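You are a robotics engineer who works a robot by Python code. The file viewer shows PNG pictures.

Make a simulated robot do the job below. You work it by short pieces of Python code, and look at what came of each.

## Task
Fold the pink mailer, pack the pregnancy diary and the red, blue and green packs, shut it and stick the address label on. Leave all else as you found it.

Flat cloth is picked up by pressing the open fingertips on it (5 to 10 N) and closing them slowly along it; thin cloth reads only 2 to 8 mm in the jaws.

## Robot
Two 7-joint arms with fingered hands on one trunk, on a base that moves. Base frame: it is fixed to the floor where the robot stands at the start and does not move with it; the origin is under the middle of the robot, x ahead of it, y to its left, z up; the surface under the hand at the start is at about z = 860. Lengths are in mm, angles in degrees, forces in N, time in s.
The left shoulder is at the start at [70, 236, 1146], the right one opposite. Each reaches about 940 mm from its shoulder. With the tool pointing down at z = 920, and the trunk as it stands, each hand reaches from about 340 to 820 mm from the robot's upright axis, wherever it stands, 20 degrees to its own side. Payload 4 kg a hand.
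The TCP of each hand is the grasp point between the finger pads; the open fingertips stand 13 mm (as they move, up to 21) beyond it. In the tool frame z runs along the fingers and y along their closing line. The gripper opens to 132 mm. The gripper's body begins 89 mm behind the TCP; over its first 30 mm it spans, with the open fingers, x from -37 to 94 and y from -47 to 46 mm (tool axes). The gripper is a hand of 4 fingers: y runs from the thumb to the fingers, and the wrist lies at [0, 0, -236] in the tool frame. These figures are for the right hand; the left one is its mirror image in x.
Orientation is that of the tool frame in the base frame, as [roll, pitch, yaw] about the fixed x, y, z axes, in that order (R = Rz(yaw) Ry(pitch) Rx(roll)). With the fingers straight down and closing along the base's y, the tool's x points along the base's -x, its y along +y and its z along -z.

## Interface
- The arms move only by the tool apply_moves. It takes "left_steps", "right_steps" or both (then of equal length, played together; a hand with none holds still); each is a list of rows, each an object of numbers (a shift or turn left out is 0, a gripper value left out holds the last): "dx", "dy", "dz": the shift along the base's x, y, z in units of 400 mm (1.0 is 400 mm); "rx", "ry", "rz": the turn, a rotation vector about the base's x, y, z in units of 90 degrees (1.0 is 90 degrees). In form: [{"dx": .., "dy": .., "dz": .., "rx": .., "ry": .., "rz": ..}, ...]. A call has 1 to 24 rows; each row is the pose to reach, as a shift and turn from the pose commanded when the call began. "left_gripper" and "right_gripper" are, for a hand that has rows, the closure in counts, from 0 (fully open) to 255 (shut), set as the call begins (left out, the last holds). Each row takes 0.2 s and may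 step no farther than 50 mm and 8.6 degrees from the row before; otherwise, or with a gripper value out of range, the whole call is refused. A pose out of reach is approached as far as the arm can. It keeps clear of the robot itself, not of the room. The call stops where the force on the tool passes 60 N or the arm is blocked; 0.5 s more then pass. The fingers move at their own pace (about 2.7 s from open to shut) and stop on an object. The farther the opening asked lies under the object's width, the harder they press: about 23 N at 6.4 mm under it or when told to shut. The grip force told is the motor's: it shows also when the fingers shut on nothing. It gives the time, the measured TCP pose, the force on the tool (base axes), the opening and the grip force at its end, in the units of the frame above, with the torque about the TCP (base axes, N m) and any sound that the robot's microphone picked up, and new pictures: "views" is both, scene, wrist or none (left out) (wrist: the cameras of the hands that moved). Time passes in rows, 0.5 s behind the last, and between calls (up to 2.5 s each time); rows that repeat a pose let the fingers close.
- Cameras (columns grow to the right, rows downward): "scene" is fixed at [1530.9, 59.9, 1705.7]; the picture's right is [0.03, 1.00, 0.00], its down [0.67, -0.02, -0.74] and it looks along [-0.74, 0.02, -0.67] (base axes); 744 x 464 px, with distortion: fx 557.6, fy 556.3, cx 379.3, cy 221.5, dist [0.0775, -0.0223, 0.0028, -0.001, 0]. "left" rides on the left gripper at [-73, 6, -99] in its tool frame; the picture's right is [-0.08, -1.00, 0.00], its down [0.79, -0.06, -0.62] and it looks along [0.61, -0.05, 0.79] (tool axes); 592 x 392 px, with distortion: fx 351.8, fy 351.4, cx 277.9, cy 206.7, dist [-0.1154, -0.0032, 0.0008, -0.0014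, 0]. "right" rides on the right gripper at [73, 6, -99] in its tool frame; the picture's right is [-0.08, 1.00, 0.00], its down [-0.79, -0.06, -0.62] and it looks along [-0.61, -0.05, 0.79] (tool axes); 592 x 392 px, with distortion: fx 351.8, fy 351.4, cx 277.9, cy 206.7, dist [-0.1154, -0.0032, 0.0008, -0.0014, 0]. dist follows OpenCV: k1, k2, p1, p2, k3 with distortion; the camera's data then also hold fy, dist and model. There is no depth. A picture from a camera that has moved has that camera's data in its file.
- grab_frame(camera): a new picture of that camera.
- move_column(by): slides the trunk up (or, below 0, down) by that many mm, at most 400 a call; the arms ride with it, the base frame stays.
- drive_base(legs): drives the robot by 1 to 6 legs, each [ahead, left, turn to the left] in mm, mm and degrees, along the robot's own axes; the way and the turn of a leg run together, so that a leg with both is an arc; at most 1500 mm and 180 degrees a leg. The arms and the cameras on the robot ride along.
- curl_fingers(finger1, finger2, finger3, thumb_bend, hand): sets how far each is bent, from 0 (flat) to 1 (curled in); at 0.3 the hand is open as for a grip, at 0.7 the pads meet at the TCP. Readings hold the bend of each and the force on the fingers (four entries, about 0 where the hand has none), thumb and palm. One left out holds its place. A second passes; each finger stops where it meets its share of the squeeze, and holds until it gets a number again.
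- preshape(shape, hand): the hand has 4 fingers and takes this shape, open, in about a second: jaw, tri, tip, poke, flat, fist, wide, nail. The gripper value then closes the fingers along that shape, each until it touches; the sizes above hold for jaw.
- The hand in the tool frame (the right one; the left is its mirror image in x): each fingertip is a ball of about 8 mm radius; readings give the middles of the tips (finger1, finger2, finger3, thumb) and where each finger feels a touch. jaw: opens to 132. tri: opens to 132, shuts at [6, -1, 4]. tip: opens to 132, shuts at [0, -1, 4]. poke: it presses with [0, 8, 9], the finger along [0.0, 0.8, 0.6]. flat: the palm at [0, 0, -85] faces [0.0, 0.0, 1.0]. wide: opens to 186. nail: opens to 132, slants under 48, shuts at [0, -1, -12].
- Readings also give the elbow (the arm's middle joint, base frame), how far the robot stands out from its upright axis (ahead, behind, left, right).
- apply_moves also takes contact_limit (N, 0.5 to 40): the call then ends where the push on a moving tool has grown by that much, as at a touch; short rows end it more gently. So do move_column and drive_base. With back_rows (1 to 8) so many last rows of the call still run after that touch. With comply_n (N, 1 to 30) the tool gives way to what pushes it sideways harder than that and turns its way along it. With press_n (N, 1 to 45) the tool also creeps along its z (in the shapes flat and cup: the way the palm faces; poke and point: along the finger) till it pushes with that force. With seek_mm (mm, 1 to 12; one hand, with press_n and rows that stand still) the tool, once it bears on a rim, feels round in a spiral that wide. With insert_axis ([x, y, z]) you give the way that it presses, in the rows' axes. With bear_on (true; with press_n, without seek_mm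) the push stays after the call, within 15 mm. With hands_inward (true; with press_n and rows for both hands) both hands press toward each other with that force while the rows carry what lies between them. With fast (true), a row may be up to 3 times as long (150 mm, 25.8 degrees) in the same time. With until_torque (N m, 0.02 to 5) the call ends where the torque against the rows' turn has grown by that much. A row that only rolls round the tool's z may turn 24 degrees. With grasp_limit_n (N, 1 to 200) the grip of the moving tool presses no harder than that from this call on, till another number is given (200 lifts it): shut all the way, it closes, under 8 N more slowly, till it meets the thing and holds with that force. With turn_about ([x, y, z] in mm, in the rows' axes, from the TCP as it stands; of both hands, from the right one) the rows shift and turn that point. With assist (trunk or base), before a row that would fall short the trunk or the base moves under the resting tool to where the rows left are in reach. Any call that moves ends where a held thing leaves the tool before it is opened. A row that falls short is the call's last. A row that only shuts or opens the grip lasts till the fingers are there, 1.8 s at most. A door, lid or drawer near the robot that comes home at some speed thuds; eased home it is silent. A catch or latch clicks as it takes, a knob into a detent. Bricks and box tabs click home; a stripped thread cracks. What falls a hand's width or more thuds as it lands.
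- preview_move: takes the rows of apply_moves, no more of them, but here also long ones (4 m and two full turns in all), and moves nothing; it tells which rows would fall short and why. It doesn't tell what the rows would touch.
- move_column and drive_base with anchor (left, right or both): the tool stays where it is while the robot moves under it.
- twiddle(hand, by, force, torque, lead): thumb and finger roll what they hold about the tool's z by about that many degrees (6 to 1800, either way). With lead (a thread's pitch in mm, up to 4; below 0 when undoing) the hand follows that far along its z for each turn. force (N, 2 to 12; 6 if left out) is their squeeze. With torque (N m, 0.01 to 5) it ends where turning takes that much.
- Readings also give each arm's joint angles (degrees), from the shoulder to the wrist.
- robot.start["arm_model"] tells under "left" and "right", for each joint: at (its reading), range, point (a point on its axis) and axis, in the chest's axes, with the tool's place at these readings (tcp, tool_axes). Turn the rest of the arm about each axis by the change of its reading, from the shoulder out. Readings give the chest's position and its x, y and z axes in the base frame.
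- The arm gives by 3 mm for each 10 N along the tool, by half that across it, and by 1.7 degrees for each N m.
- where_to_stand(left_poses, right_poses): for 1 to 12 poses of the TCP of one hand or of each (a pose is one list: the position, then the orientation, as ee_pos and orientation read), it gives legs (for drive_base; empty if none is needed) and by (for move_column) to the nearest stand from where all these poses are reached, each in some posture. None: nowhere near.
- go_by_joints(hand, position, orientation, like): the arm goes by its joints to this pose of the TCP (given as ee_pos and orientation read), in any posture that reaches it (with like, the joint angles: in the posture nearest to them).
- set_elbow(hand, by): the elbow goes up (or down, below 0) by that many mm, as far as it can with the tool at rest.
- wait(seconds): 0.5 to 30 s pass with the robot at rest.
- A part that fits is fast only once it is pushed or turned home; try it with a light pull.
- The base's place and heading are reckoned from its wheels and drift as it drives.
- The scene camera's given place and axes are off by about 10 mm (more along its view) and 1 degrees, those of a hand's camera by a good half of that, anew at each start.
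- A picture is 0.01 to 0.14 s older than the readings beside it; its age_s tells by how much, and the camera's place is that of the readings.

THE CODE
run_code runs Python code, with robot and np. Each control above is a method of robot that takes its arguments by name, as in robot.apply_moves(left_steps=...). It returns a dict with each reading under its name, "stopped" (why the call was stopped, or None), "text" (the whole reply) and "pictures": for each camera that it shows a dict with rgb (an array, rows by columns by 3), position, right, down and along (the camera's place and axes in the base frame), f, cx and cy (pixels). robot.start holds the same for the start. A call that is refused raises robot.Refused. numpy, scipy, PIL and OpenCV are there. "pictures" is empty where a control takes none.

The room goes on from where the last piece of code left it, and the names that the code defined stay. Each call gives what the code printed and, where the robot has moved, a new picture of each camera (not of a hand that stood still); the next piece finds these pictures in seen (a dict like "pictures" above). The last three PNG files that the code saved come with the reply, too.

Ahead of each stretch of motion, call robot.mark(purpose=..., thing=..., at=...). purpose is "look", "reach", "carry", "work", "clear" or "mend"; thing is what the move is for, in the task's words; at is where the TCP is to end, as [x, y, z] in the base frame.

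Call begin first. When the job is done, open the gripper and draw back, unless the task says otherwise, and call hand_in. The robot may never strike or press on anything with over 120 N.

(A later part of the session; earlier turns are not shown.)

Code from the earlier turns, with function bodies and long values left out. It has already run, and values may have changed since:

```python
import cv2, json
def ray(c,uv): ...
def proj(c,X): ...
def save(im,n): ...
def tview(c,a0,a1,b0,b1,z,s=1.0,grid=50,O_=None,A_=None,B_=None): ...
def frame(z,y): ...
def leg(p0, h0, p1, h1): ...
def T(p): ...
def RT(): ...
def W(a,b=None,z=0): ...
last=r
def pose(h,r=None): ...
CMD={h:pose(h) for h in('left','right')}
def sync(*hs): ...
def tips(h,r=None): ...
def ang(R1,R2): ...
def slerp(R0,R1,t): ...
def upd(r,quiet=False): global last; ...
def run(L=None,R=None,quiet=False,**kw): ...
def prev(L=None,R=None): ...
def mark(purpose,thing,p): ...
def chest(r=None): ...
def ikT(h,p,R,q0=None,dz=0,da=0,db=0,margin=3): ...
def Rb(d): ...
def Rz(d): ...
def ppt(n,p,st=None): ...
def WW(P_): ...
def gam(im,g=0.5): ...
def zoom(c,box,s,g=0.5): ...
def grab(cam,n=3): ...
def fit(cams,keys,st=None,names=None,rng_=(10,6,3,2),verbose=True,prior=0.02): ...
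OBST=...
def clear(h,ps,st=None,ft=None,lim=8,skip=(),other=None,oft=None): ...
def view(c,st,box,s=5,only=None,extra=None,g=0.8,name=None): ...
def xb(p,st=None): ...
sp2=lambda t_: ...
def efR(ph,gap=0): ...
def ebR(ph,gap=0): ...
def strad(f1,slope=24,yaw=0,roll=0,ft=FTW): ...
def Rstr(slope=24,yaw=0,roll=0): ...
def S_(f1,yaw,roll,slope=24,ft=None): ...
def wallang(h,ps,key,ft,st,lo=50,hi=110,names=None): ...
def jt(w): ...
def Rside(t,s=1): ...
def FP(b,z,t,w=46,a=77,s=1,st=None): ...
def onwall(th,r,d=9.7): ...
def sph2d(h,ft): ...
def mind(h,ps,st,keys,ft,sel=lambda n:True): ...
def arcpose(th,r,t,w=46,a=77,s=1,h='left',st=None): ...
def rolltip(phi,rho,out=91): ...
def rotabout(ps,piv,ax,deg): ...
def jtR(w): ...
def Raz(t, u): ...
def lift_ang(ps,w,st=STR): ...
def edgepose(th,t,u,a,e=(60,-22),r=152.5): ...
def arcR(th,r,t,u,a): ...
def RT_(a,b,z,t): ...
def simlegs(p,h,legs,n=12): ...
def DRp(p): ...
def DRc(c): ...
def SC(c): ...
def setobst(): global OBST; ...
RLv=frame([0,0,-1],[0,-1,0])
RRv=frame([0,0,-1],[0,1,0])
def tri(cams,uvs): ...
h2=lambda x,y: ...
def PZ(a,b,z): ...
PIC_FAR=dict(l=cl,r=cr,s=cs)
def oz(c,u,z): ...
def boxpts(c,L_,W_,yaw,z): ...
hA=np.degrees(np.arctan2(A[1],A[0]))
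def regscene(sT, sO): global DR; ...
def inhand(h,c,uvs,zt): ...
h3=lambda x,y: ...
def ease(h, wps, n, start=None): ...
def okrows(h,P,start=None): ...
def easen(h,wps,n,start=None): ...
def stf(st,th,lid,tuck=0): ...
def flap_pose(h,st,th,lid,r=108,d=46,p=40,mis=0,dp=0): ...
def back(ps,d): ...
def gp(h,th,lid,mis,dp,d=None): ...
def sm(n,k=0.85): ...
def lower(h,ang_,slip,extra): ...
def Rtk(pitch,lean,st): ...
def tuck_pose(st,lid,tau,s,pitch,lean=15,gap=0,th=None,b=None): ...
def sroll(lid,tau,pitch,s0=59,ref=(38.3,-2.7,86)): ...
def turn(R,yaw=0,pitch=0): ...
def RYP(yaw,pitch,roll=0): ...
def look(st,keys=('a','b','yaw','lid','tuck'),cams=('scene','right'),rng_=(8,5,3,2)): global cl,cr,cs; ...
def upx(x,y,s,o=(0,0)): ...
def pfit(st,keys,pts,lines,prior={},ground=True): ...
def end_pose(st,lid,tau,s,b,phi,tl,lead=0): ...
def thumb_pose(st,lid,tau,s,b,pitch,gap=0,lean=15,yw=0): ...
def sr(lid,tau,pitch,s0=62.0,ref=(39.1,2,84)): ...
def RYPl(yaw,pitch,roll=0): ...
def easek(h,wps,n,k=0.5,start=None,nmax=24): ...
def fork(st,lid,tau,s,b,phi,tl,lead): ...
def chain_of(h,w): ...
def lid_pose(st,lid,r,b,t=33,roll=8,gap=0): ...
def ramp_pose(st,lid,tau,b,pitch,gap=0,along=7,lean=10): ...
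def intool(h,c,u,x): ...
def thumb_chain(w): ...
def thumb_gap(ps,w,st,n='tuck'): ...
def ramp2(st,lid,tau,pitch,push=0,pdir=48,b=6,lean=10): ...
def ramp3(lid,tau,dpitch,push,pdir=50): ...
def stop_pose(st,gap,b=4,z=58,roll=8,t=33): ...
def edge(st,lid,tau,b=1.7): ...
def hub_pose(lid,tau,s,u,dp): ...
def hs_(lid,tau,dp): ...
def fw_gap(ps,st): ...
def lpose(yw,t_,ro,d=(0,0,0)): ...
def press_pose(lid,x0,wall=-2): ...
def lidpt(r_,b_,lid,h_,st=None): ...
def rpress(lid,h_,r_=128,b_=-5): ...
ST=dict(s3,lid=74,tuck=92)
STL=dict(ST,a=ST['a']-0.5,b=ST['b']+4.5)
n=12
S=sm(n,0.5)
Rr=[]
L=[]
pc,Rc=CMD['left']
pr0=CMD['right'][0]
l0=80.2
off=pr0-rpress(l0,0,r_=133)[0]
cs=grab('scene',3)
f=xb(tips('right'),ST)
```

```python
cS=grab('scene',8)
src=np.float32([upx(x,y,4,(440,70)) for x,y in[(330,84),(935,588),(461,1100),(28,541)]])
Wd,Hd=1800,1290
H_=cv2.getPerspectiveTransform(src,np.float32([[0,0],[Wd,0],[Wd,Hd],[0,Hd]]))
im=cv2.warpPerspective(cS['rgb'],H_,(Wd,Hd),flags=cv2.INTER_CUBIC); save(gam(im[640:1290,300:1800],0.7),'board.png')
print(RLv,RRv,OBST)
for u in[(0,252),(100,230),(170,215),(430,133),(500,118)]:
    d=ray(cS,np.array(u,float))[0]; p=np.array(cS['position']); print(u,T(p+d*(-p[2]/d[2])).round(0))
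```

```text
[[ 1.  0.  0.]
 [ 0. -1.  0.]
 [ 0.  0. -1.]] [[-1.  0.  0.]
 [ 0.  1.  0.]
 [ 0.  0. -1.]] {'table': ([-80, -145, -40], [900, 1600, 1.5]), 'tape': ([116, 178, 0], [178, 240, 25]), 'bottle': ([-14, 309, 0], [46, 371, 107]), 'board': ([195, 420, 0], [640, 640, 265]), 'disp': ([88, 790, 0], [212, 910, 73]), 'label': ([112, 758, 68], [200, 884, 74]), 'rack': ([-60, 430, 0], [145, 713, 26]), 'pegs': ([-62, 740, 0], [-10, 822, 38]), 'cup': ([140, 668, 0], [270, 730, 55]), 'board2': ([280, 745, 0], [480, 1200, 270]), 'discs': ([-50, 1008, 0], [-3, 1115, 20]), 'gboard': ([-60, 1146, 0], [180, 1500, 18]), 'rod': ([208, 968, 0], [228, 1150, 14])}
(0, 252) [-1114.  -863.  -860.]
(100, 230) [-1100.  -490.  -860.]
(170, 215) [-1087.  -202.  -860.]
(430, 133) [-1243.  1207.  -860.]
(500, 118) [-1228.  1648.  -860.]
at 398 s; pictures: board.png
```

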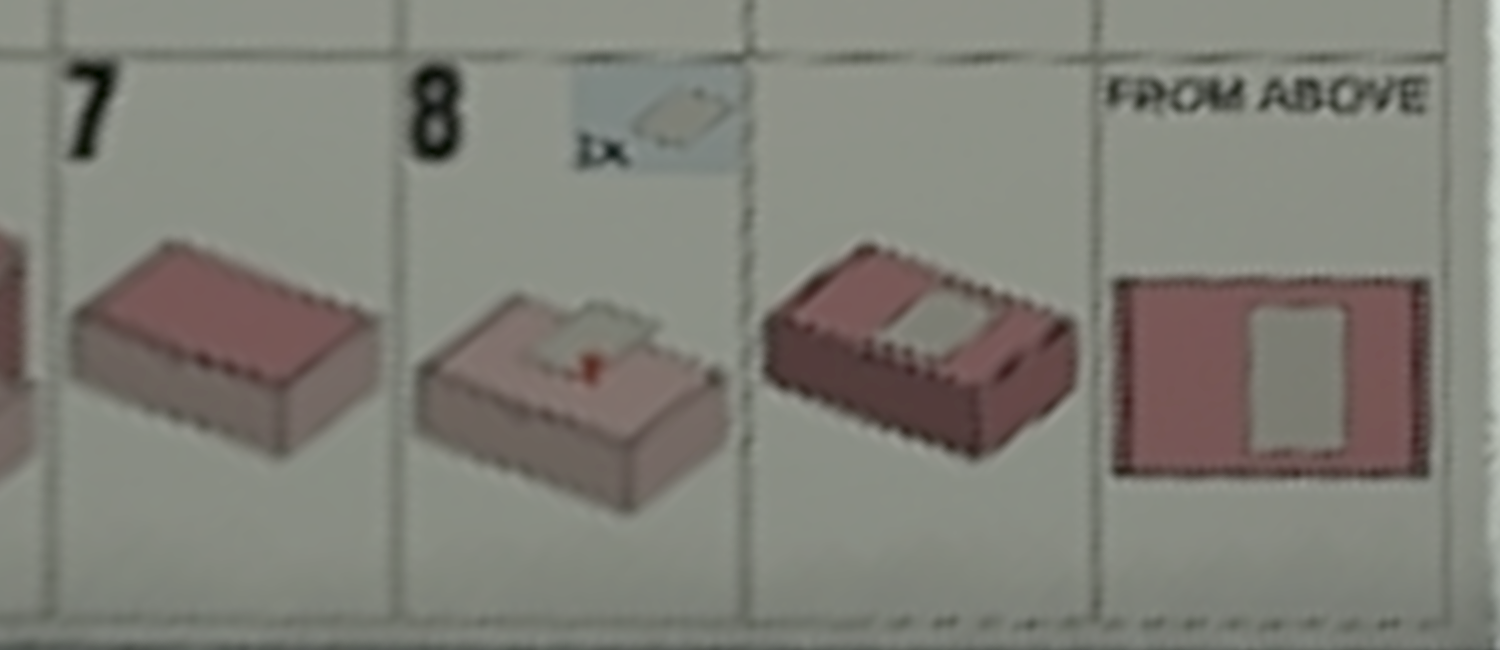

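```python
def stand_now():
    x,y,h_=last['robot x, y, heading']; p=T([x,y,860]); return (p[0],p[1],h_-hA)
print(stand_now(),chest()[0])
def ikS(h,p,R,S,q0=None,dz=0):
    a0,b0,h0=stand_now(); Q=Rz(h0-S[2]); p2=Q@(np.array(p,float)-[S[0],S[1],0])+[a0,b0,0]
    q,ep,er,pts=ikT(h,p2,Q@R,q0=q0,dz=dz); return q,ep,er,(pts-[a0,b0,0])@Q+[S[0],S[1],0]
def Rpinch(head,pitch):
    h_,p_=np.radians([head,pitch]); z=np.array([np.cos(h_)*np.cos(p_),np.sin(h_)*np.cos(p_),-np.sin(p_)]); return frame(z,[0,0,1])
print(robot.start['arm_model']['right'])
def chain(h,p0,R0,p1,R1,S,q0=None,n=8,dz=0):
    q=q0
    for t in np.linspace(0,1,n+1)[1:]:
        q,ep,er,pts=ikS(h,p0+(np.array(p1)-p0)*t,slerp(R0,R1,t),S,q0=q,dz=dz)
    return q,ep,er,pts
pr,Rr_=pose('right'); a0,b0,h0=stand_now()
for S in[(-385,620,-3),(-385,700,-3),(-385,620,10),(-400,560,15)]:
  for hd,pt in((68,30),(60,30),(75,35)):
    Q=Rz(S[2]-h0); ps=Q@(pr-[a0,b0,0])+[S[0],S[1],0]
    q,ep,er,pts=chain('right',ps,Q@Rr_,[147,776,71],Rpinch(hd,pt),S)
    print(S,hd,pt,np.round(q).astype(int).tolist(),round(ep,1),round(er,1),'elbow',pts[3].round(0))
```

```text
(np.float64(-383.7781091435116), np.float64(50.73337956845542), np.float64(-2.9799999999999933)) [-375.3   54.   419.1]
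{'at': [146.46, -1.11, -101.0, 85.78, -83.66, 57.06, 84.41], 'range': [[-66.0, 170.0], [-23.0, 147.0], [-147.0, 147.0], [2.0, 144.0], [-84.0, 84.0], [-115.0, 115.0], [-172.0, 172.0]], 'point': [[67.6, -164.4, 0.1], [67.6, -237.6, 0.0], [125.0, -235.8, 86.9], [263.5, -200.6, 286.1], [333.4, 72.3, 296.4], [399.1, 66.0, 254.0], [399.2, 66.1, 199.0]], 'axis': [[0.0, -1.0, -0.0018], [0.8347, 0.001, -0.5508], [0.5507, 0.0179, 0.8345], [-0.8214, 0.1898, 0.5379], [0.5382, -0.0544, 0.841], [0.0971, 0.9953, 0.0022], [0.0035, 0.0019, -1.0]], 'slides': [False, False, False, False, False, False, False], 'tcp': [399.9, 66.5, 17.6], 'tool_axes': [[-1.0, -0.0003, -0.0035], [-0.0003, 1.0, 0.0019], [0.0035, 0.0019, -1.0]]}
(-385, 620, -3) 68 30 [66, 24, -94, 101, -16, -15, 70] 0.1 0.0 elbow [-29. 255. 279.]
(-385, 620, -3) 60 30 [65, 23, -96, 104, -12, -26, 73] 0.1 0.0 elbow [-30. 258. 274.]
(-385, 620, -3) 75 35 [70, 22, -94, 97, -25, -8, 71] 0.0 0.0 elbow [-14. 267. 303.]
(-385, 700, -3) 68 30 [67, 36, -96, 107, -15, -10, 68] 0.0 0.0 elbow [-58. 270. 298.]
(-385, 700, -3) 60 30 [66, 36, -98, 111, -10, -21, 71] 0.1 0.0 elbow [-59. 271. 292.]
(-385, 700, -3) 75 35 [72, 33, -96, 103, -23, -3, 69] 0.0 0.0 elbow [-41. 282. 319.]
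(-385, 620, 10) 68 30 [67, 40, -98, 111, -9, -21, 72] 0.1 0.0 elbow [ 20. 248. 301.]
(-385, 620, 10) 60 30 [66, 39, -100, 114, -4, -32, 75] 0.1 0.0 elbow [ 21. 255. 294.]
(-385, 620, 10) 75 35 [72, 39, -98, 108, -18, -13, 75] 0.0 0.0 elbow [ 32. 258. 322.]
(-400, 560, 15) 68 30 [66, 37, -97, 107, -9, -24, 75] 0.1 0.0 elbow [ 41. 244. 296.]
(-400, 560, 15) 60 30 [66, 35, -98, 110, -5, -35, 78] 0.1 0.0 elbow [ 42. 254. 291.]
(-400, 560, 15) 75 35 [71, 36, -96, 104, -19, -16, 78] 0.0 0.0 elbow [ 52. 253. 318.]
at 398 s; pictures: none, as the robot has not moved
```

```python
qg=np.array([68,23,-94,100,-20,-12,70.])
for S in[(-385,100,-3),(-450,150,-3),(-450,250,-3),(-450,200,-15),(-500,200,-15),(-420,260,-20)]:
    Q=Rz(S[2]+3); pg=Q@(np.array([100,760,200])-[-385,620,0])+[S[0],S[1],0]
    q,ep,er,pts=chain('right',pg,Q@Rpinch(72,35),[150,7,118],Rpinch(-28,22),S,q0=qg)
    ql,epl,erl,ptl=chain('left',[S[0]+400,S[1]+250,250],RLv,[234,-15,92],frame([0.35,-0.45,-1],[-0.7,-0.7,0]),S,q0=np.array([110,10,-120,90,-55,25,0.]))
    print(S,'R',np.round(q).astype(int).tolist(),round(ep,1),round(er,1),'elb',pts[3].round(0),'| L',np.round(ql).astype(int).tolist(),round(epl,1),'elb',ptl[3].round(0))
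```

```text
(-385, 100, -3) R [62, 25, -97, 117, -10, -112, 118] 24.4 3.4 elb [ -42. -273.  261.] | L [100, 11, -115, 88, -41, -4, 35] 0.0 elb [ 48. 355. 467.]
(-450, 150, -3) R [61, 28, -90, 111, -17, -107, 118] 0.0 0.0 elb [-114. -236.  261.] | L [98, -1, -117, 64, -40, 7, 31] 0.2 elb [-18. 329. 451.]
(-450, 250, -3) R [79, 41, -117, 118, 19, -98, 102] 0.1 0.0 elb [-125. -207.  349.] | L [90, -20, -110, 35, -48, 10, 21] 2.4 elb [-54. 319. 408.]
(-450, 200, -15) R [69, 21, -100, 106, -5, -97, 109] 0.0 0.0 elb [-163. -219.  291.] | L [103, 7, -126, 73, -35, 5, 43] 0.1 elb [ 21. 338. 481.]
(-500, 200, -15) R [68, 18, -97, 97, -6, -91, 107] 0.1 0.0 elb [-204. -201.  289.] | L [100, 4, -128, 59, -34, 13, 38] 0.0 elb [-31. 318. 462.]
(-420, 260, -20) R [75, 25, -110, 111, 10, -93, 101] 0.1 0.0 elb [-175. -204.  321.] | L [106, 5, -130, 76, -33, 3, 53] 0.1 elb [ 53. 344. 497.]
at 398 s; pictures: none, as the robot has not moved
```

```python
ST=dict(ST,lid=94.5,tuck=88); STL=dict(STL,lid=94.5,tuck=88)
pl,Rl=CMD['left']; pr,Rr_=CMD['right']
LP=(np.array([10,385,240.]),RLv); RT_=(np.array([85,120,205.]),Rpinch(72,45))
L=easen('left',[(pl+[-5,25,85],slerp(Rl,RLv,0.1)),(np.array([150,230,235.]),slerp(Rl,RLv,0.6)),LP],18)
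Rr=easen('right',[(pr+[0,0,45],Rr_),(np.array([105,30,185.]),slerp(Rr_,RT_[1],0.35)),RT_],len(L))
print(len(L),len(Rr),ang(Rr_,RT_[1]))
n=max(len(L),len(Rr)); L+= [L[-1]]*(n-len(L))
ql=None;qr=None
for i in range(0,n,2):
    ql,e1,_,ptl=ikT('left',*L[i],q0=ql); qr,e2,_,ptr=ikT('right',*Rr[i],q0=qr)
    print(i,L[i][0].round(0),Rr[i][0].round(0),np.round(ql).astype(int).tolist(),np.round(qr).astype(int).tolist(),'|',clear('left',L[i],STL,ft=jt(111),lim=15),'|',clear('right',Rr[i],ST,ft=jtR(25),lim=25,other=L[i],oft=jt(111)))
r_=prev(L=L,R=Rr)
```

```text
22 26 105.77630077537889
Traceback (most recent call last):
  File "code237", line 11, in <module>
    print(i,L[i][0].round(0),Rr[i][0].round(0),np.round(ql).astype(int).tolist(),np.round(qr).astype(int).tolist(),'|',clear('left',L[i],STL,ft=jt(111),lim=15),'|',clear('right',Rr[i],ST,ft=jtR(25),lim=25,other=L[i],oft=jt(111)))
                                                                                                                       ~~~~~^^^^^^^^^^^^^^^^^^^^^^^^^^^^^^^^^^^
  File "code24", line 33, in clear
    st=st or ST; nm,C_,r_=hand_spheres(h,ft); X=ps[0]+C_@ps[1].T; out={}
                          ~~~~~~~~~~~~^^^^^^
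  File "code37", line 4, in hand_spheres
    n,C_,r_=_hs0(h,ft); sx=1 if h=='right' else -1
            ~~~~^^^^^^
  File "code24", line 13, in hand_spheres
    th_=i==3; P_=chain(np.array([-30. if th_ else 30.,-90]),t[1:],(56,33,18) if th_ else (54,33.5,19),-1 if th_ else 1)
                 ~~~~~^^^^^^^^^^^^^^^^^^^^^^^^^^^^^^^^^^^^^^^^^^^^^^^^^^^^^^^^^^^^^^^^^^^^^^^^^^^^^^^^^^^^^^^^^^^^^^^^^
TypeError: chain() missing 2 required positional arguments: 'R1' and 'S'
at 398 s; pictures: none, as the robot has not moved
```

```python
ikchain=chain
import linecache
src=''.join(linecache.getlines('code24')); print(src[:1500])
import ast
node=[n for n in ast.parse(src).body if isinstance(n,ast.FunctionDef) and n.name=='chain'][0]
exec(compile(ast.Module([node],[]),'code24','exec'),globals())
ql=None;qr=None
L=easen('left',[(pl+[-5,25,85],slerp(Rl,RLv,0.1)),(np.array([150,230,235.]),slerp(Rl,RLv,0.6)),LP],18)
def mixp(h,wps,n,k=0.6):
    return easek(h,wps,n,k)
Rr=easek('right',[(pr+[0,0,45],slerp(Rr_,RT_[1],0.08)),(np.array([105,30,185.]),slerp(Rr_,RT_[1],0.4)),RT_],len(L),0.6)
print(len(L),len(Rr))
n=max(len(L),len(Rr)); L+= [L[-1]]*(n-len(L))
for i in range(0,n,2):
    ql,e1,_,ptl=ikT('left',*L[i],q0=ql); qr,e2,_,ptr=ikT('right',*Rr[i],q0=qr)
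    print(i,L[i][0].round(0),Rr[i][0].round(0),np.round(ql).astype(int).tolist(),np.round(qr).astype(int).tolist(),'|',clear('left',L[i],STL,ft=jt(111),lim=15),'|',clear('right',Rr[i],ST,ft=jtR(25),lim=25,other=L[i],oft=jt(111)))
r_=prev(L=L,R=Rr)
```

```text
from scipy.optimize import brentq
    return [s[0] for s in S_],np.array([s[1] 
22 22
0 [266.  -1. 100.] [149.  10.  96.] [94, 12, -112, 56, -50, 42, 24] [112, 6, -125, 90, -55, 26, 0] |  | other/thumb:-3.7 lid/thumb.tip:5.3 lid/f1.tip:8.1 lid/f2.tip:9.0 lid/thumb:9.3 tuck/f1.tip:9.5 lid/f3.tip:9.9 tuck/f2.tip:10.7 tuck/f3.tip:11.8 other/body:13.2 lid/f1:14.3 tuck/f1:14.3 lid/f2:15.2 tuck/f2:15.2 front/f1:15.7 lid/f3:16.0 tuck/f3:16.1 front/f1.tip:16.4 front/f2:17.6 front/f3:18.0 front/f2.tip:18.3 front/f3.tip:18.7
2 [266.   3. 113.] [148.  11. 118.] [95, 13, -112, 58, -51, 42, 25] [114, 8, -123, 90, -56, 28, 3] |  | other/thumb:-9.2 other/body:16.0
4 [264.  11. 143.] [142.  13. 140.] [99, 15, -111, 61, -54, 41, 27] [114, 12, -120, 92, -57, 30, 9] |  | other/thumb:-7.8 other/body:9.3
6 [253.  38. 183.] [128.  19. 157.] [103, 19, -109, 69, -59, 39, 31] [113, 17, -116, 96, -57, 29, 19] |  | other/thumb:3.2 other/body:3.8
8 [219. 103. 202.] [111.  27. 177.] [107, 31, -106, 84, -64, 32, 38] [112, 23, -111, 102, -56, 28, 33] |  | 
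10 [178. 178. 221.] [102.  45. 188.] [113, 41, -106, 97, -72, 28, 44] [109, 28, -106, 106, -53, 24, 48] |  | 
12 [132. 250. 236.] [ 97.  66. 193.] [119, 51, -106, 109, -79, 25, 50] [105, 32, -102, 111, -49, 17, 63] |  | 
14 [ 81. 307. 237.] [ 93.  85. 197.] [131, 59, -117, 120, -81, 25, 56] [101, 34, -99, 115, -46, 10, 77] |  | 
16 [ 43. 348. 239.] [ 89. 100. 201.] [146, 62, -132, 128, -80, 26, 59] [99, 34, -97, 119, -44, 3, 88] |  | 
18 [ 22. 372. 240.] [ 87. 111. 203.] [156, 63, -141, 131, -81, 26, 59] [97, 34, -96, 121, -43, -2, 95] |  | 
20 [ 13. 382. 240.] [ 86. 117. 204.] [159, 63, -144, 132, -81, 26, 60] [96, 34, -95, 122, -42, -6, 100] |  | 
every row is in reach
left fingertips at the last pose, as now bent (base frame): [[379.0, 62.0, 1093.0], [400.0, 71.0, 1093.0], [422.0, 79.0, 1094.0], [354.0, 190.0, 1096.0]]
right fingertips at the last pose, as now bent (base frame): [[520.0, -90.0, 1063.0], [542.0, -76.0, 1068.0], [566.0, -87.0, 1063.0], [543.0, -90.0, 1066.0]]
at 400 s; pictures: scene
```

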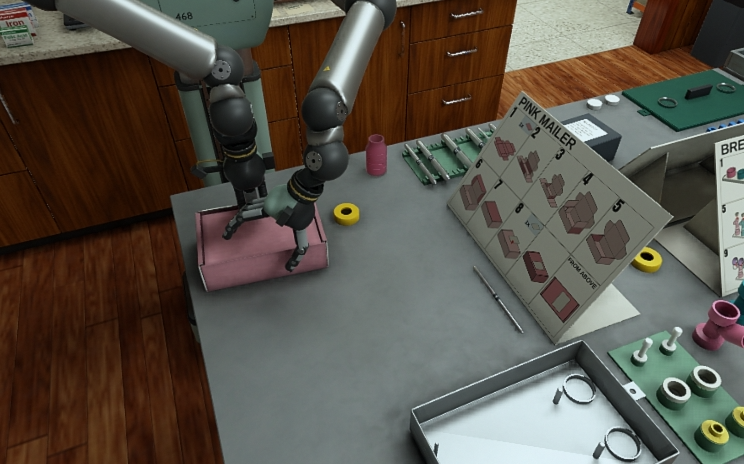

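```python
RLp=Rz(-25)@Rb(-12)@RLv; print(RLp[:,2])
LP=(np.array([75,375,240.]),RLp); RT_=(np.array([90,110,200.]),Rpinch(72,45))
L=easek('left',[(pl+[6,25,70],slerp(Rl,RLp,0.1)),(np.array([205,200,225.]),slerp(Rl,RLp,0.6)),LP],20,0.7)
Rr=easek('right',[(pr+[-16,-2,30],slerp(Rr_,RT_[1],0.05)),(np.array([92,25,175.]),slerp(Rr_,RT_[1],0.4)),RT_],len(L),0.6)
print(len(L),len(Rr))
n=max(len(L),len(Rr)); L+= [L[-1]]*(n-len(L)); ql=qr=None
for i in list(range(0,8))+list(range(8,n,3))+[n-1]:
    ql,e1,_,ptl=ikT('left',*L[i],q0=ql); qr,e2,_,ptr=ikT('right',*Rr[i],q0=qr)
    print(i,L[i][0].round(0),Rr[i][0].round(0),np.round(ql).astype(int).tolist(),np.round(qr).astype(int).tolist(),'|',clear('left',L[i],STL,ft=jt(111),lim=12),'|',clear('right',Rr[i],ST,ft=jtR(min(25,i*10)),lim=8,other=L[i],oft=jt(111)))
```

```text
[ 0.2 -0.1 -1. ]
20 21
0 [267.   0. 103.] [144.  10.  96.] [94, 12, -112, 56, -50, 42, 24] [112, 7, -125, 91, -55, 25, 1] |  | other/thumb:5.9 lid/thumb.tip:7.2 lid/f1.tip:7.7
1 [268.   3. 111.] [139.   9. 105.] [95, 12, -112, 57, -51, 42, 24] [113, 8, -124, 92, -55, 26, 3] |  | other/thumb:6.4
2 [269.   7. 122.] [134.   9. 114.] [97, 13, -112, 58, -52, 42, 24] [114, 9, -123, 94, -56, 26, 5] |  | other/thumb:6.7
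3 [270.  13. 140.] [129.  10. 122.] [99, 14, -112, 60, -53, 42, 25] [114, 11, -122, 95, -56, 27, 8] |  | 
4 [271.  22. 157.] [123.  12. 130.] [101, 15, -111, 61, -54, 42, 25] [114, 13, -120, 97, -56, 27, 12] |  | 
5 [265.  42. 172.] [118.  15. 138.] [103, 19, -111, 67, -56, 39, 27] [113, 16, -118, 98, -56, 27, 16] |  | 
6 [255.  69. 181.] [111.  17. 148.] [105, 24, -110, 74, -58, 36, 28] [113, 19, -116, 100, -55, 27, 22] |  | 
7 [242. 102. 192.] [103.  21. 160.] [108, 29, -110, 81, -60, 32, 30] [112, 22, -113, 103, -55, 26, 29] |  | 
8 [228. 139. 205.] [ 95.  24. 171.] [111, 34, -110, 88, -63, 29, 31] [111, 26, -111, 106, -54, 25, 37] |  | 
11 [173. 244. 229.] [ 91.  54. 184.] [120, 50, -111, 107, -71, 21, 33] [106, 32, -104, 111, -49, 18, 60] |  | 
14 [115. 321. 235.] [ 91.  82. 192.] [128, 64, -113, 120, -79, 17, 33] [100, 35, -100, 117, -44, 7, 80] |  | 
17 [ 85. 362. 239.] [ 90. 100. 197.] [141, 70, -125, 126, -81, 16, 32] [98, 36, -98, 121, -42, -2, 93] |  | 
20 [ 75. 375. 240.] [ 90. 110. 200.] [148, 71, -131, 128, -81, 16, 32] [96, 35, -97, 123, -41, -7, 101] |  | 
20 [ 75. 375. 240.] [ 90. 110. 200.] [148, 71, -131, 128, -81, 16, 32] [96, 35, -97, 123, -41, -7, 101] |  |
at 400 s; pictures: none, as the robot has not moved
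```

```python
RLp=Rz(-22)@Rb(-14)@RLv
LP=(np.array([105,335,205.]),RLp); RT_=(np.array([92,90,195.]),Rpinch(72,45))
L=easek('left',[(pl+[6,25,70],slerp(Rl,RLp,0.1)),(np.array([205,195,205.]),slerp(Rl,RLp,0.6)),LP],20,0.7)
Rr=easek('right',[(pr+[-16,-2,30],slerp(Rr_,RT_[1],0.05)),(np.array([94,22,170.]),slerp(Rr_,RT_[1],0.4)),RT_],len(L),0.6)
n=max(len(L),len(Rr)); L+= [L[-1]]*(n-len(L)); ql=qr=None; bad=False
for i in range(n):
    ql,e1,_,ptl=ikT('left',*L[i],q0=ql); qr,e2,_,ptr=ikT('right',*Rr[i],q0=qr)
    c1=clear('left',L[i],STL,ft=jt(111),lim=12); c2=clear('right',Rr[i],ST,ft=jtR(min(25,i*10)),lim=4,other=L[i],oft=jt(111))
    if (c1 or c2) and i>0: print(i,c1,'|',c2); bad=True
print(n,np.round(ql),np.round(qr))
if not bad:
    mark('clear','pink mailer: lid shut, hands off',RT_[0])
    r=run(L=L,R=Rr,right_gripper=int(255*(1-34/186)))
    cs=grab('scene',4); cr=grab('right',3); cl=grab('left',3)
    s4=fit([cs],['a','b','yaw','lid'],dict(ST,lid=92),names=['front','back','lid','outL','outR'],rng_=(5,3,2))
    view(cs,s4,(170,170,350,310),s=5,name='s.png',only=['front','back','lid','outL','outR'])
    print(last['right_fingertips'])
```

```text
21 [ 125.   68. -114.  127.  -79.    7.   40.] [ 96.  39. -98. 124. -40.  -5.  98.]
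t=405.7 stopped: None {"left joints allow a turn about the tool's z of": [210.0, -130.0], "right joints allow a turn about the tool's z of": [80.0, -280.0]}
  L p [105.1 336.3 204.8] z [0.22, -0.09, -0.97] y [-0.37, -0.93, 0.0] F [-0.4 -0.3  0.8] w 111.0 g 0.1 ff [0.0, 0.1, 0.1, 0.0, 0.0, 0.0] q [130, 67, -119, 128, -77, 8, 41]
  R p [ 91.9  90.7 194.2] z [0.21, 0.67, -0.71] y [0.22, 0.68, 0.7] F [-0.1 -0.5  0.5] w 33.5 g 0.0 ff [0.0, 0.1, 0.0, 0.0, 0.1, 0.0] q [97, 39, -98, 124, -40, -5, 98]
{'a': 112.4, 'b': 16.1, 'yaw': -7.0, 'lid': 90.2} n 258 med 0.25
[[23.9, 24.7, 4.8], [0.3, 25.4, 4.7], [-23.1, 24.8, 5.8], [-0.1, -27.4, 3.9]]
at 406 s; pictures: scene, right, left, s.png
```

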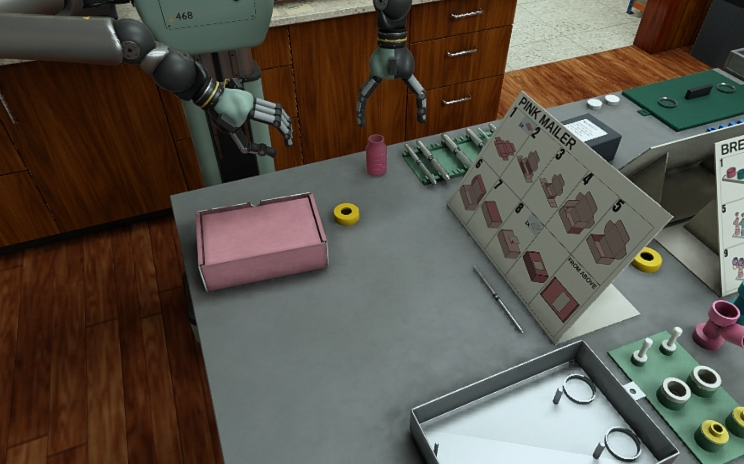

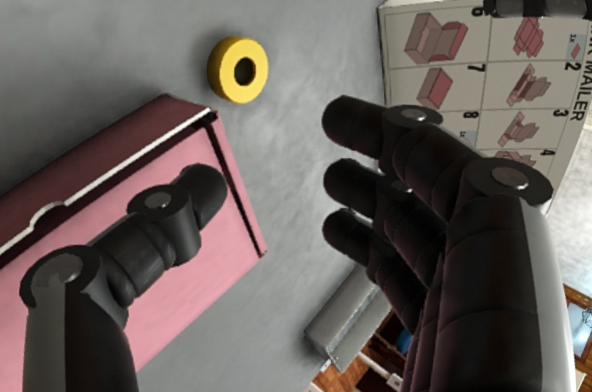

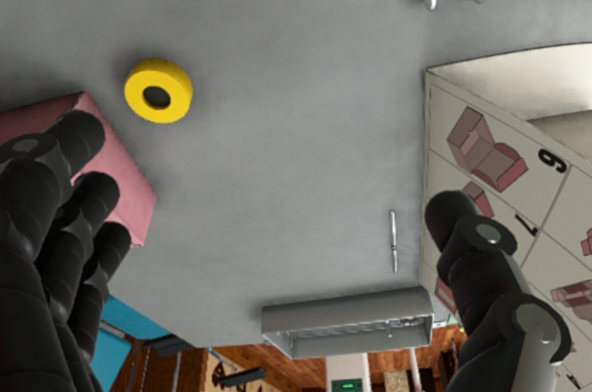

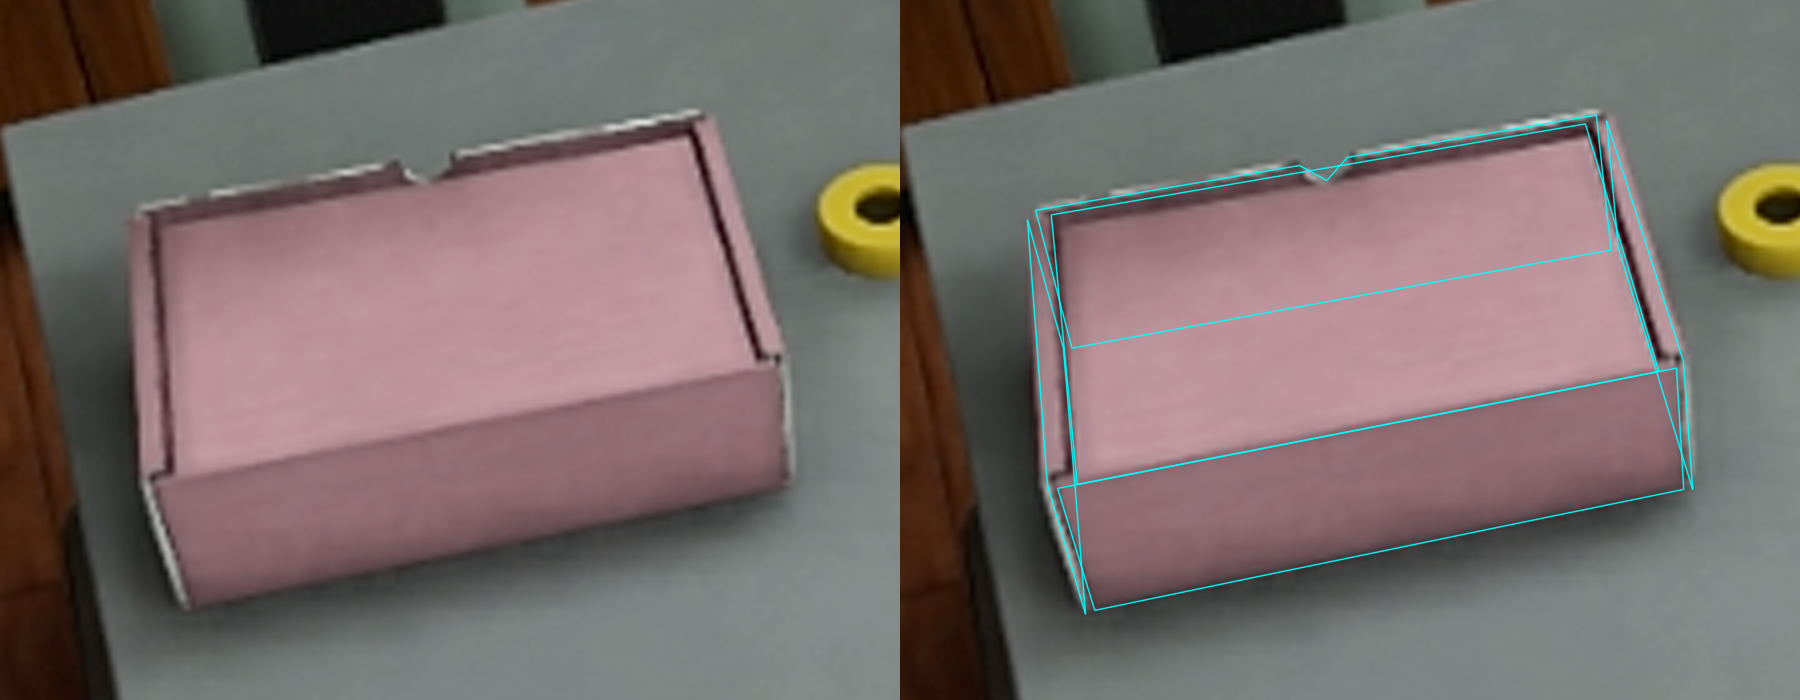

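```python
s5=fit([cs,cr,cl],['a','b','yaw','lid','back','front'],dict(s4,lid=94),names=['front','back','lid','outL','outR','topL','topR'],rng_=(2,1.5))
view(cs,s5,(170,170,350,310),s=5,name='s.png',only=['front','back','lid','topL','topR'])
view(cr,s5,(0,70,300,392),s=3,name='r.png',only=['front','back','lid','topL','topR'],g=0.7)
print(xb(ppt('lid',[[377,0,0],[227.5,0,0]],s5),s5).round(1))
CS_SHUT=cs
```

```text
{'a': 111.8, 'b': 17.4, 'yaw': -6.9, 'lid': 92.3, 'back': 86.9, 'front': 85.0} n 516 med 0.49
[[  8.   -0.   78.4]
 [157.5  -0.   76.4]]
at 406 s; pictures: s.png, r.png
```

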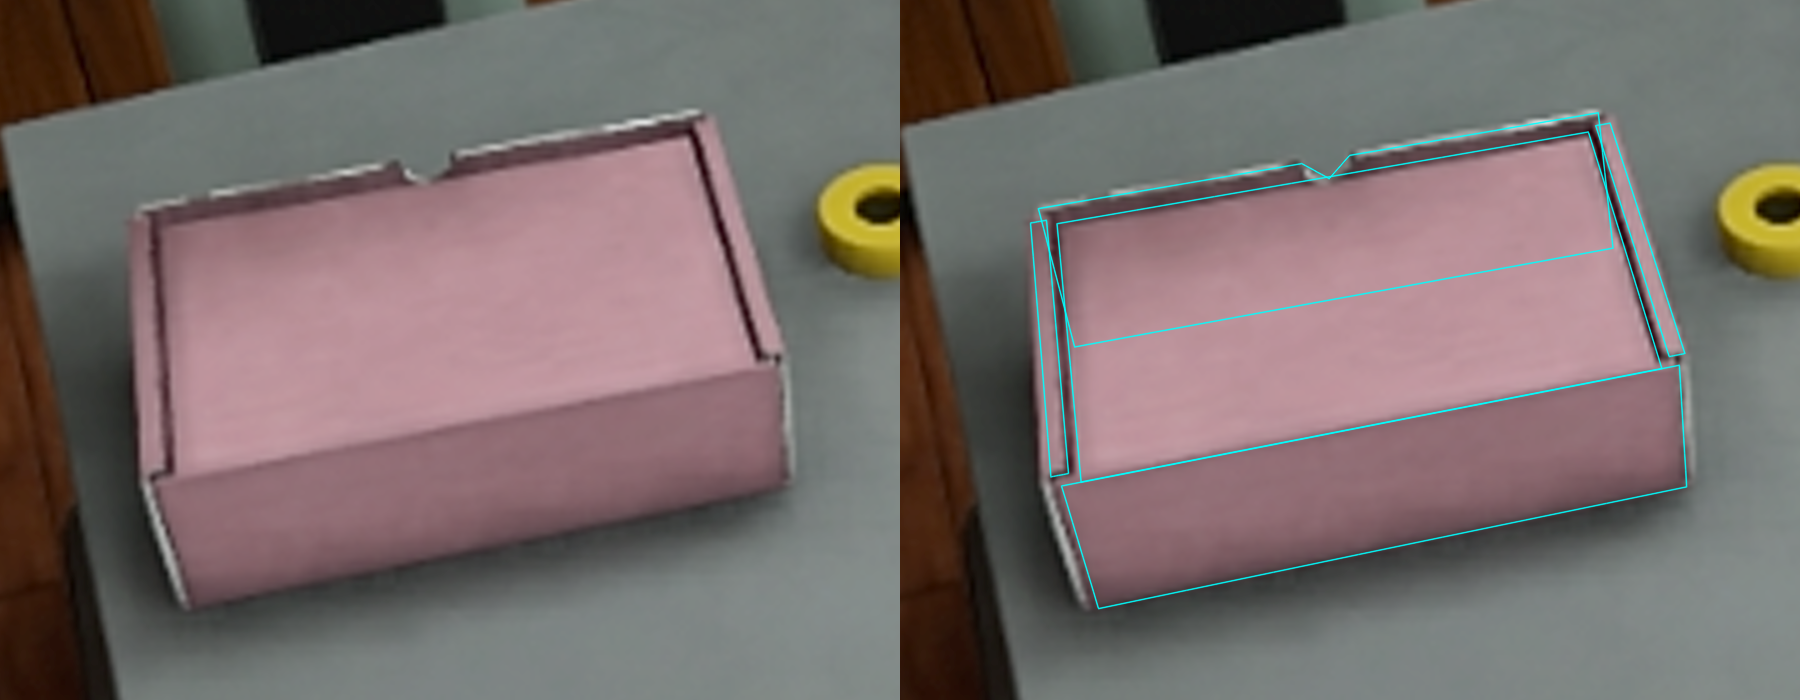

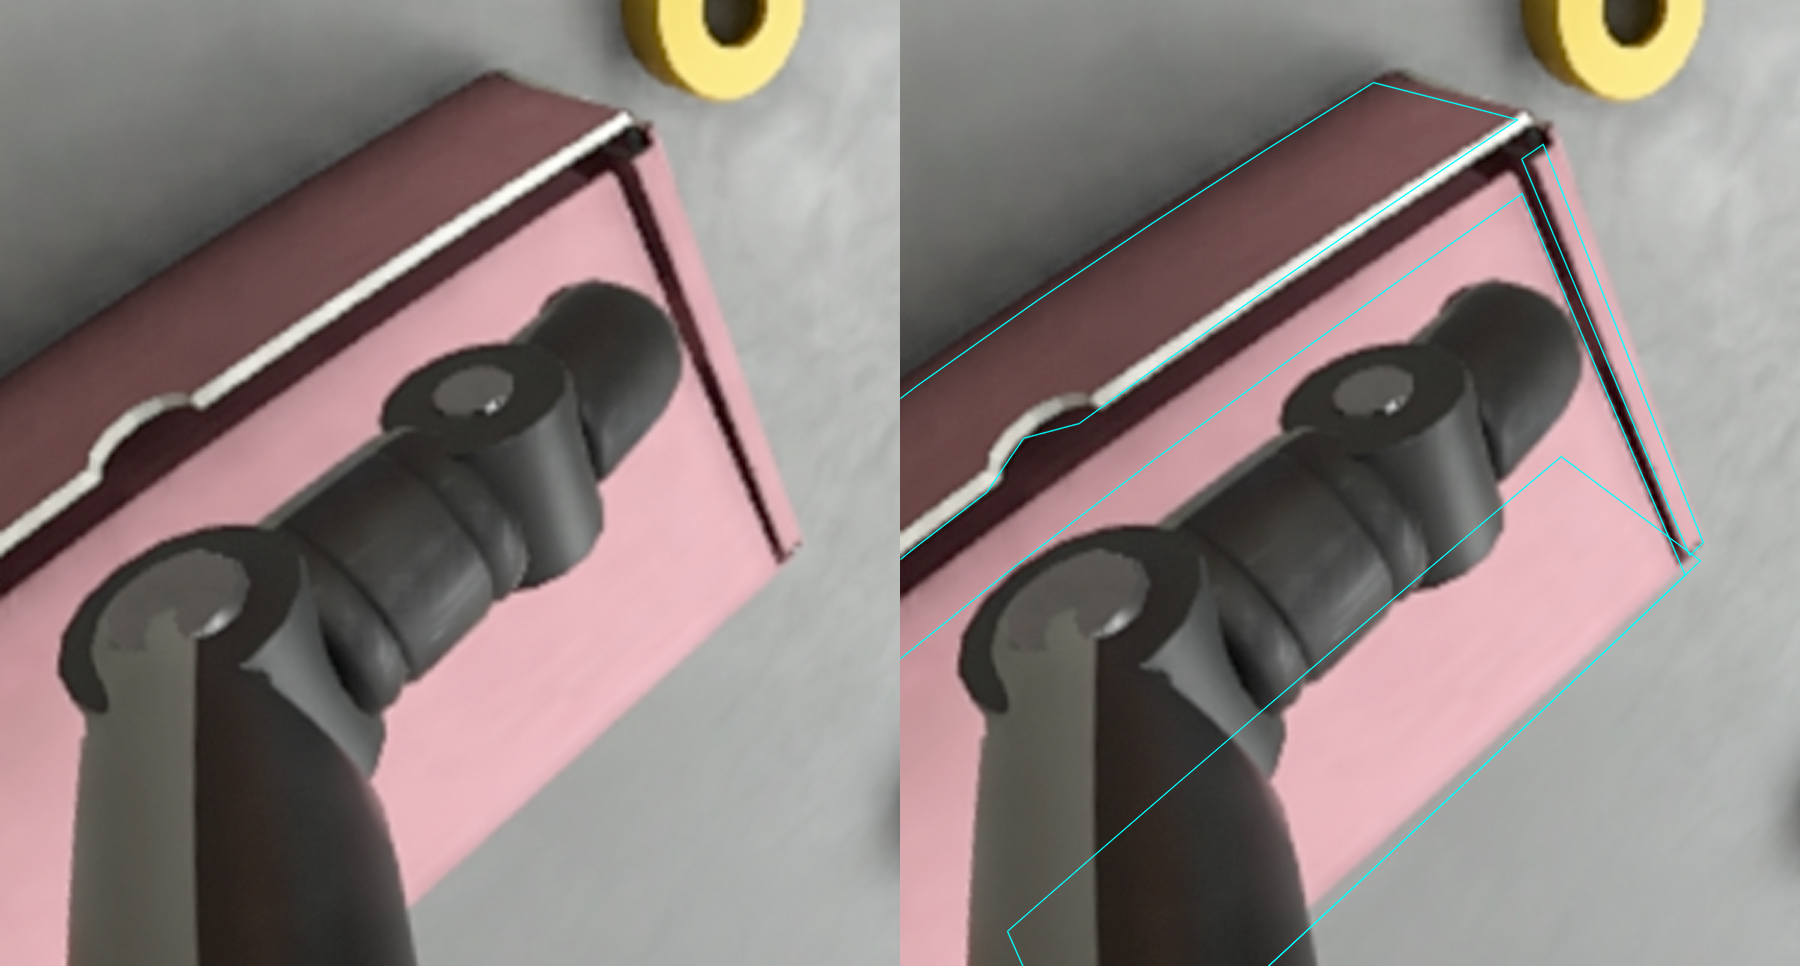

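```python
ST=dict(s5,lid=93.5,back=87.5); STL=dict(ST)
x,y,h_=last['robot x, y, heading']; S=(-385,625,-3)
lg=leg((x,y),h_,W([S[0],S[1],0])[:2],hA+S[2]); print(lg)
mark('reach','address label',CMD['right'][0]+[S[0]-a0,S[1]-b0,0])
r=upd(robot.drive_base(legs=[lg])); sync(); print(stand_now())
cs=grab('scene',3); cr=grab('right',4); cl=grab('left',4)
save(gam(cv2.resize(cr['rgb'],None,fx=2,fy=2,interpolation=cv2.INTER_CUBIC),0.85),'r.png'); save(gam(cv2.resize(cl['rgb'],None,fx=2,fy=2,interpolation=cv2.INTER_CUBIC),0.85),'l.png')
```

```text
[-31.2, 573.4, -0.02]
t=409.6 stopped: None {}
  L p [102.7 910.2 203.7] z [0.22, -0.09, -0.97] y [-0.37, -0.93, 0.0] F [ 0.3 -0.  -0.5] w 111.0 g 0.0 ff [0.0, 0.0, 0.0, 0.0, 0.0, 0.0] q [130, 67, -119, 128, -77, 8, 41]
  R p [ 90.7 664.4 194.9] z [0.22, 0.67, -0.71] y [0.22, 0.68, 0.7] F [-0.4  0.4 -0.4] w 33.5 g 0.1 ff [0.0, 0.1, 0.0, 0.1, 0.1, 0.0] q [97, 39, -98, 124, -40, -5, 98]
(np.float64(-381.66313670917094), np.float64(627.5754523159293), np.float64(-2.9799999999999933))
at 410 s; pictures: scene, right, left, r.png, l.png
```

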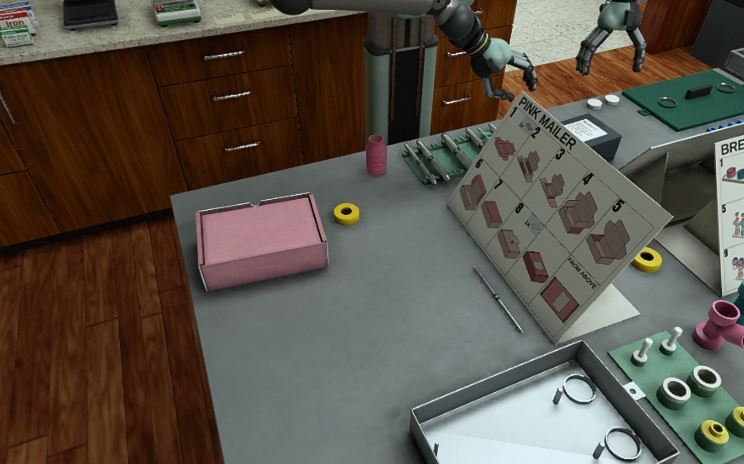

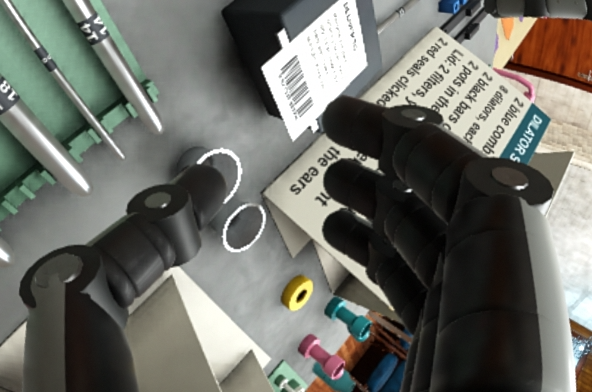

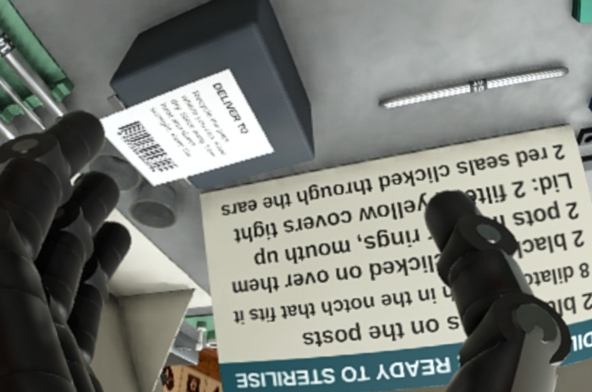

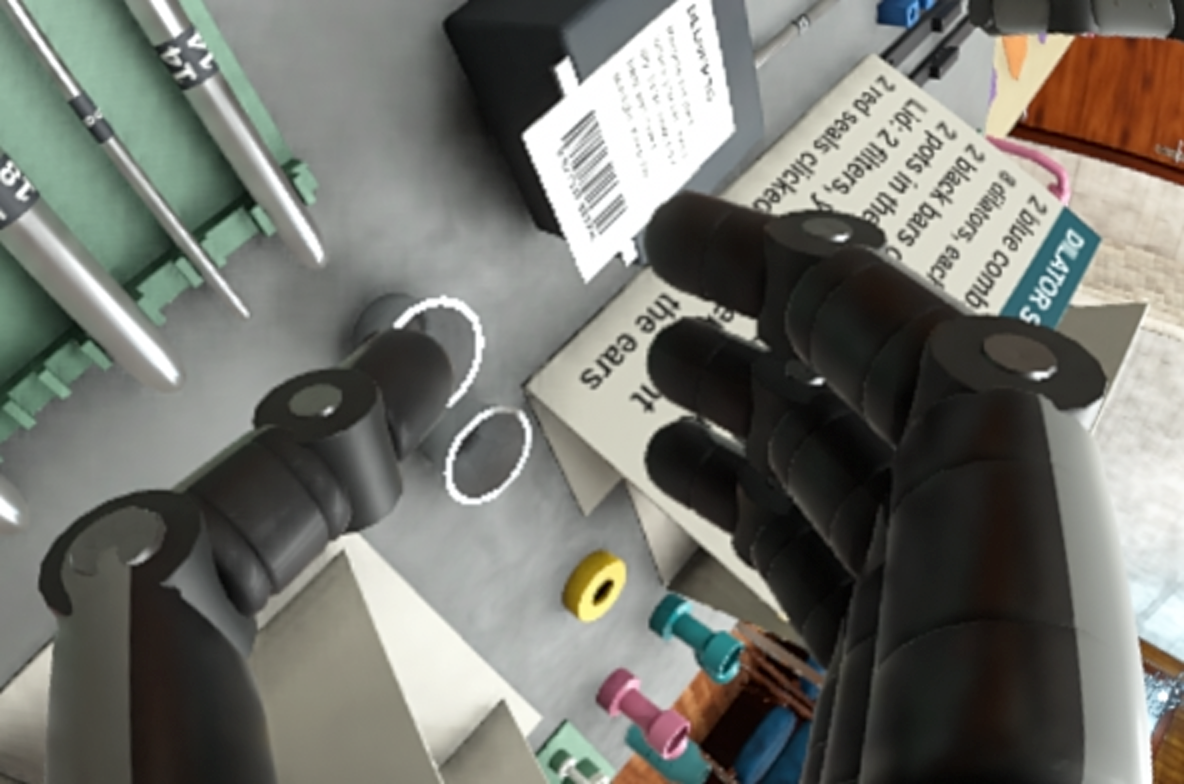

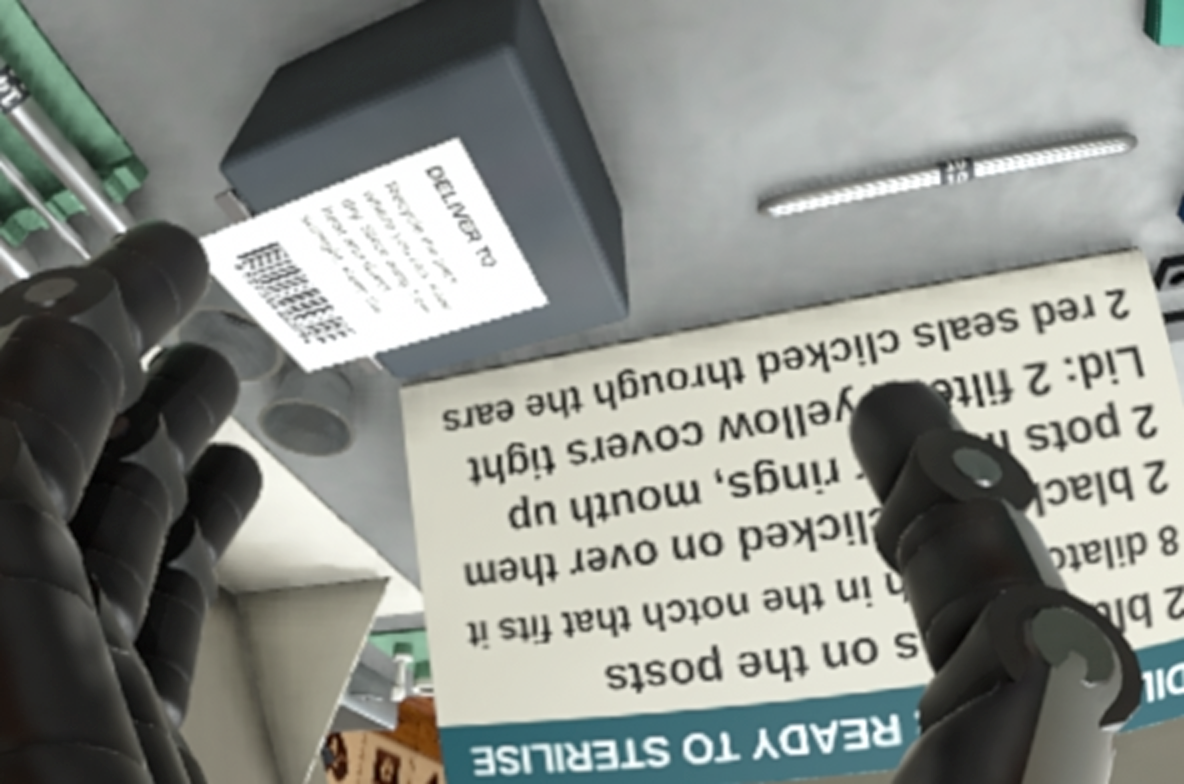

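```python
def tr2(ur,ul):
    p=tri([cr,cl],[np.array(h2(*ur)),np.array(h2(*ul))]); e=[(proj(c,WW(p[None]))[0]-h2(*u)).round(1).tolist() for c,u in((cr,ur),(cl,ul))]; return p.round(1),e
c_nr=tr2((524,135),(200,238)); c_fr=tr2((586,281),(311,372)); c_fl=tr2((736,127),(549,303))
print(c_nr,c_fr,c_fl)
zl=np.mean([c_nr[0][2],c_fr[0][2],c_fl[0][2]]); print('near-left',oz(cl,(458,138),zl))
print('bar',tr2((554,68),(214,198)),tr2((567,57),(229,188)),'disp corner',tr2((443,22),(276,70)))
print('cup2',tr2((489,455),(306,427)))
save(np.hstack([zoom(cr,(210,0,390,150),5,0.8),zoom(cl,(80,50,260,200),5,0.8)]),'z.png')
save(np.hstack([tview(cr,60,280,640,920,zl,s=3),tview(cl,60,280,640,920,zl,s=3)]),'t.png')
```

```text
(array([121.2, 764.7,  70.6]), [[-1.1, -1.6], [0.6, 1.8]]) (array([195.3, 765.9,  74.3]), [[0.3, 0.4], [-0.1, -0.4]]) (array([188.6, 880.1,  76.1]), [[-0.1, -0.2], [0.0, 0.3]])
near-left [113.8 875.5  73.7]
bar (array([106.2, 785. ,  74.2]), [[-0.7, -1.0], [0.5, 1.2]]) (array([105.4, 792.4,  73.9]), [[-1.0, -1.7], [0.7, 2.0]]) disp corner (array([ 96., 794.,   3.]), [[-0.4, -0.6], [0.3, 0.8]])
cup2 (array([273.4, 698.3,  34.6]), [[-0.2, -0.2], [0.0, 0.3]])
at 410 s; pictures: z.png, t.png
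```

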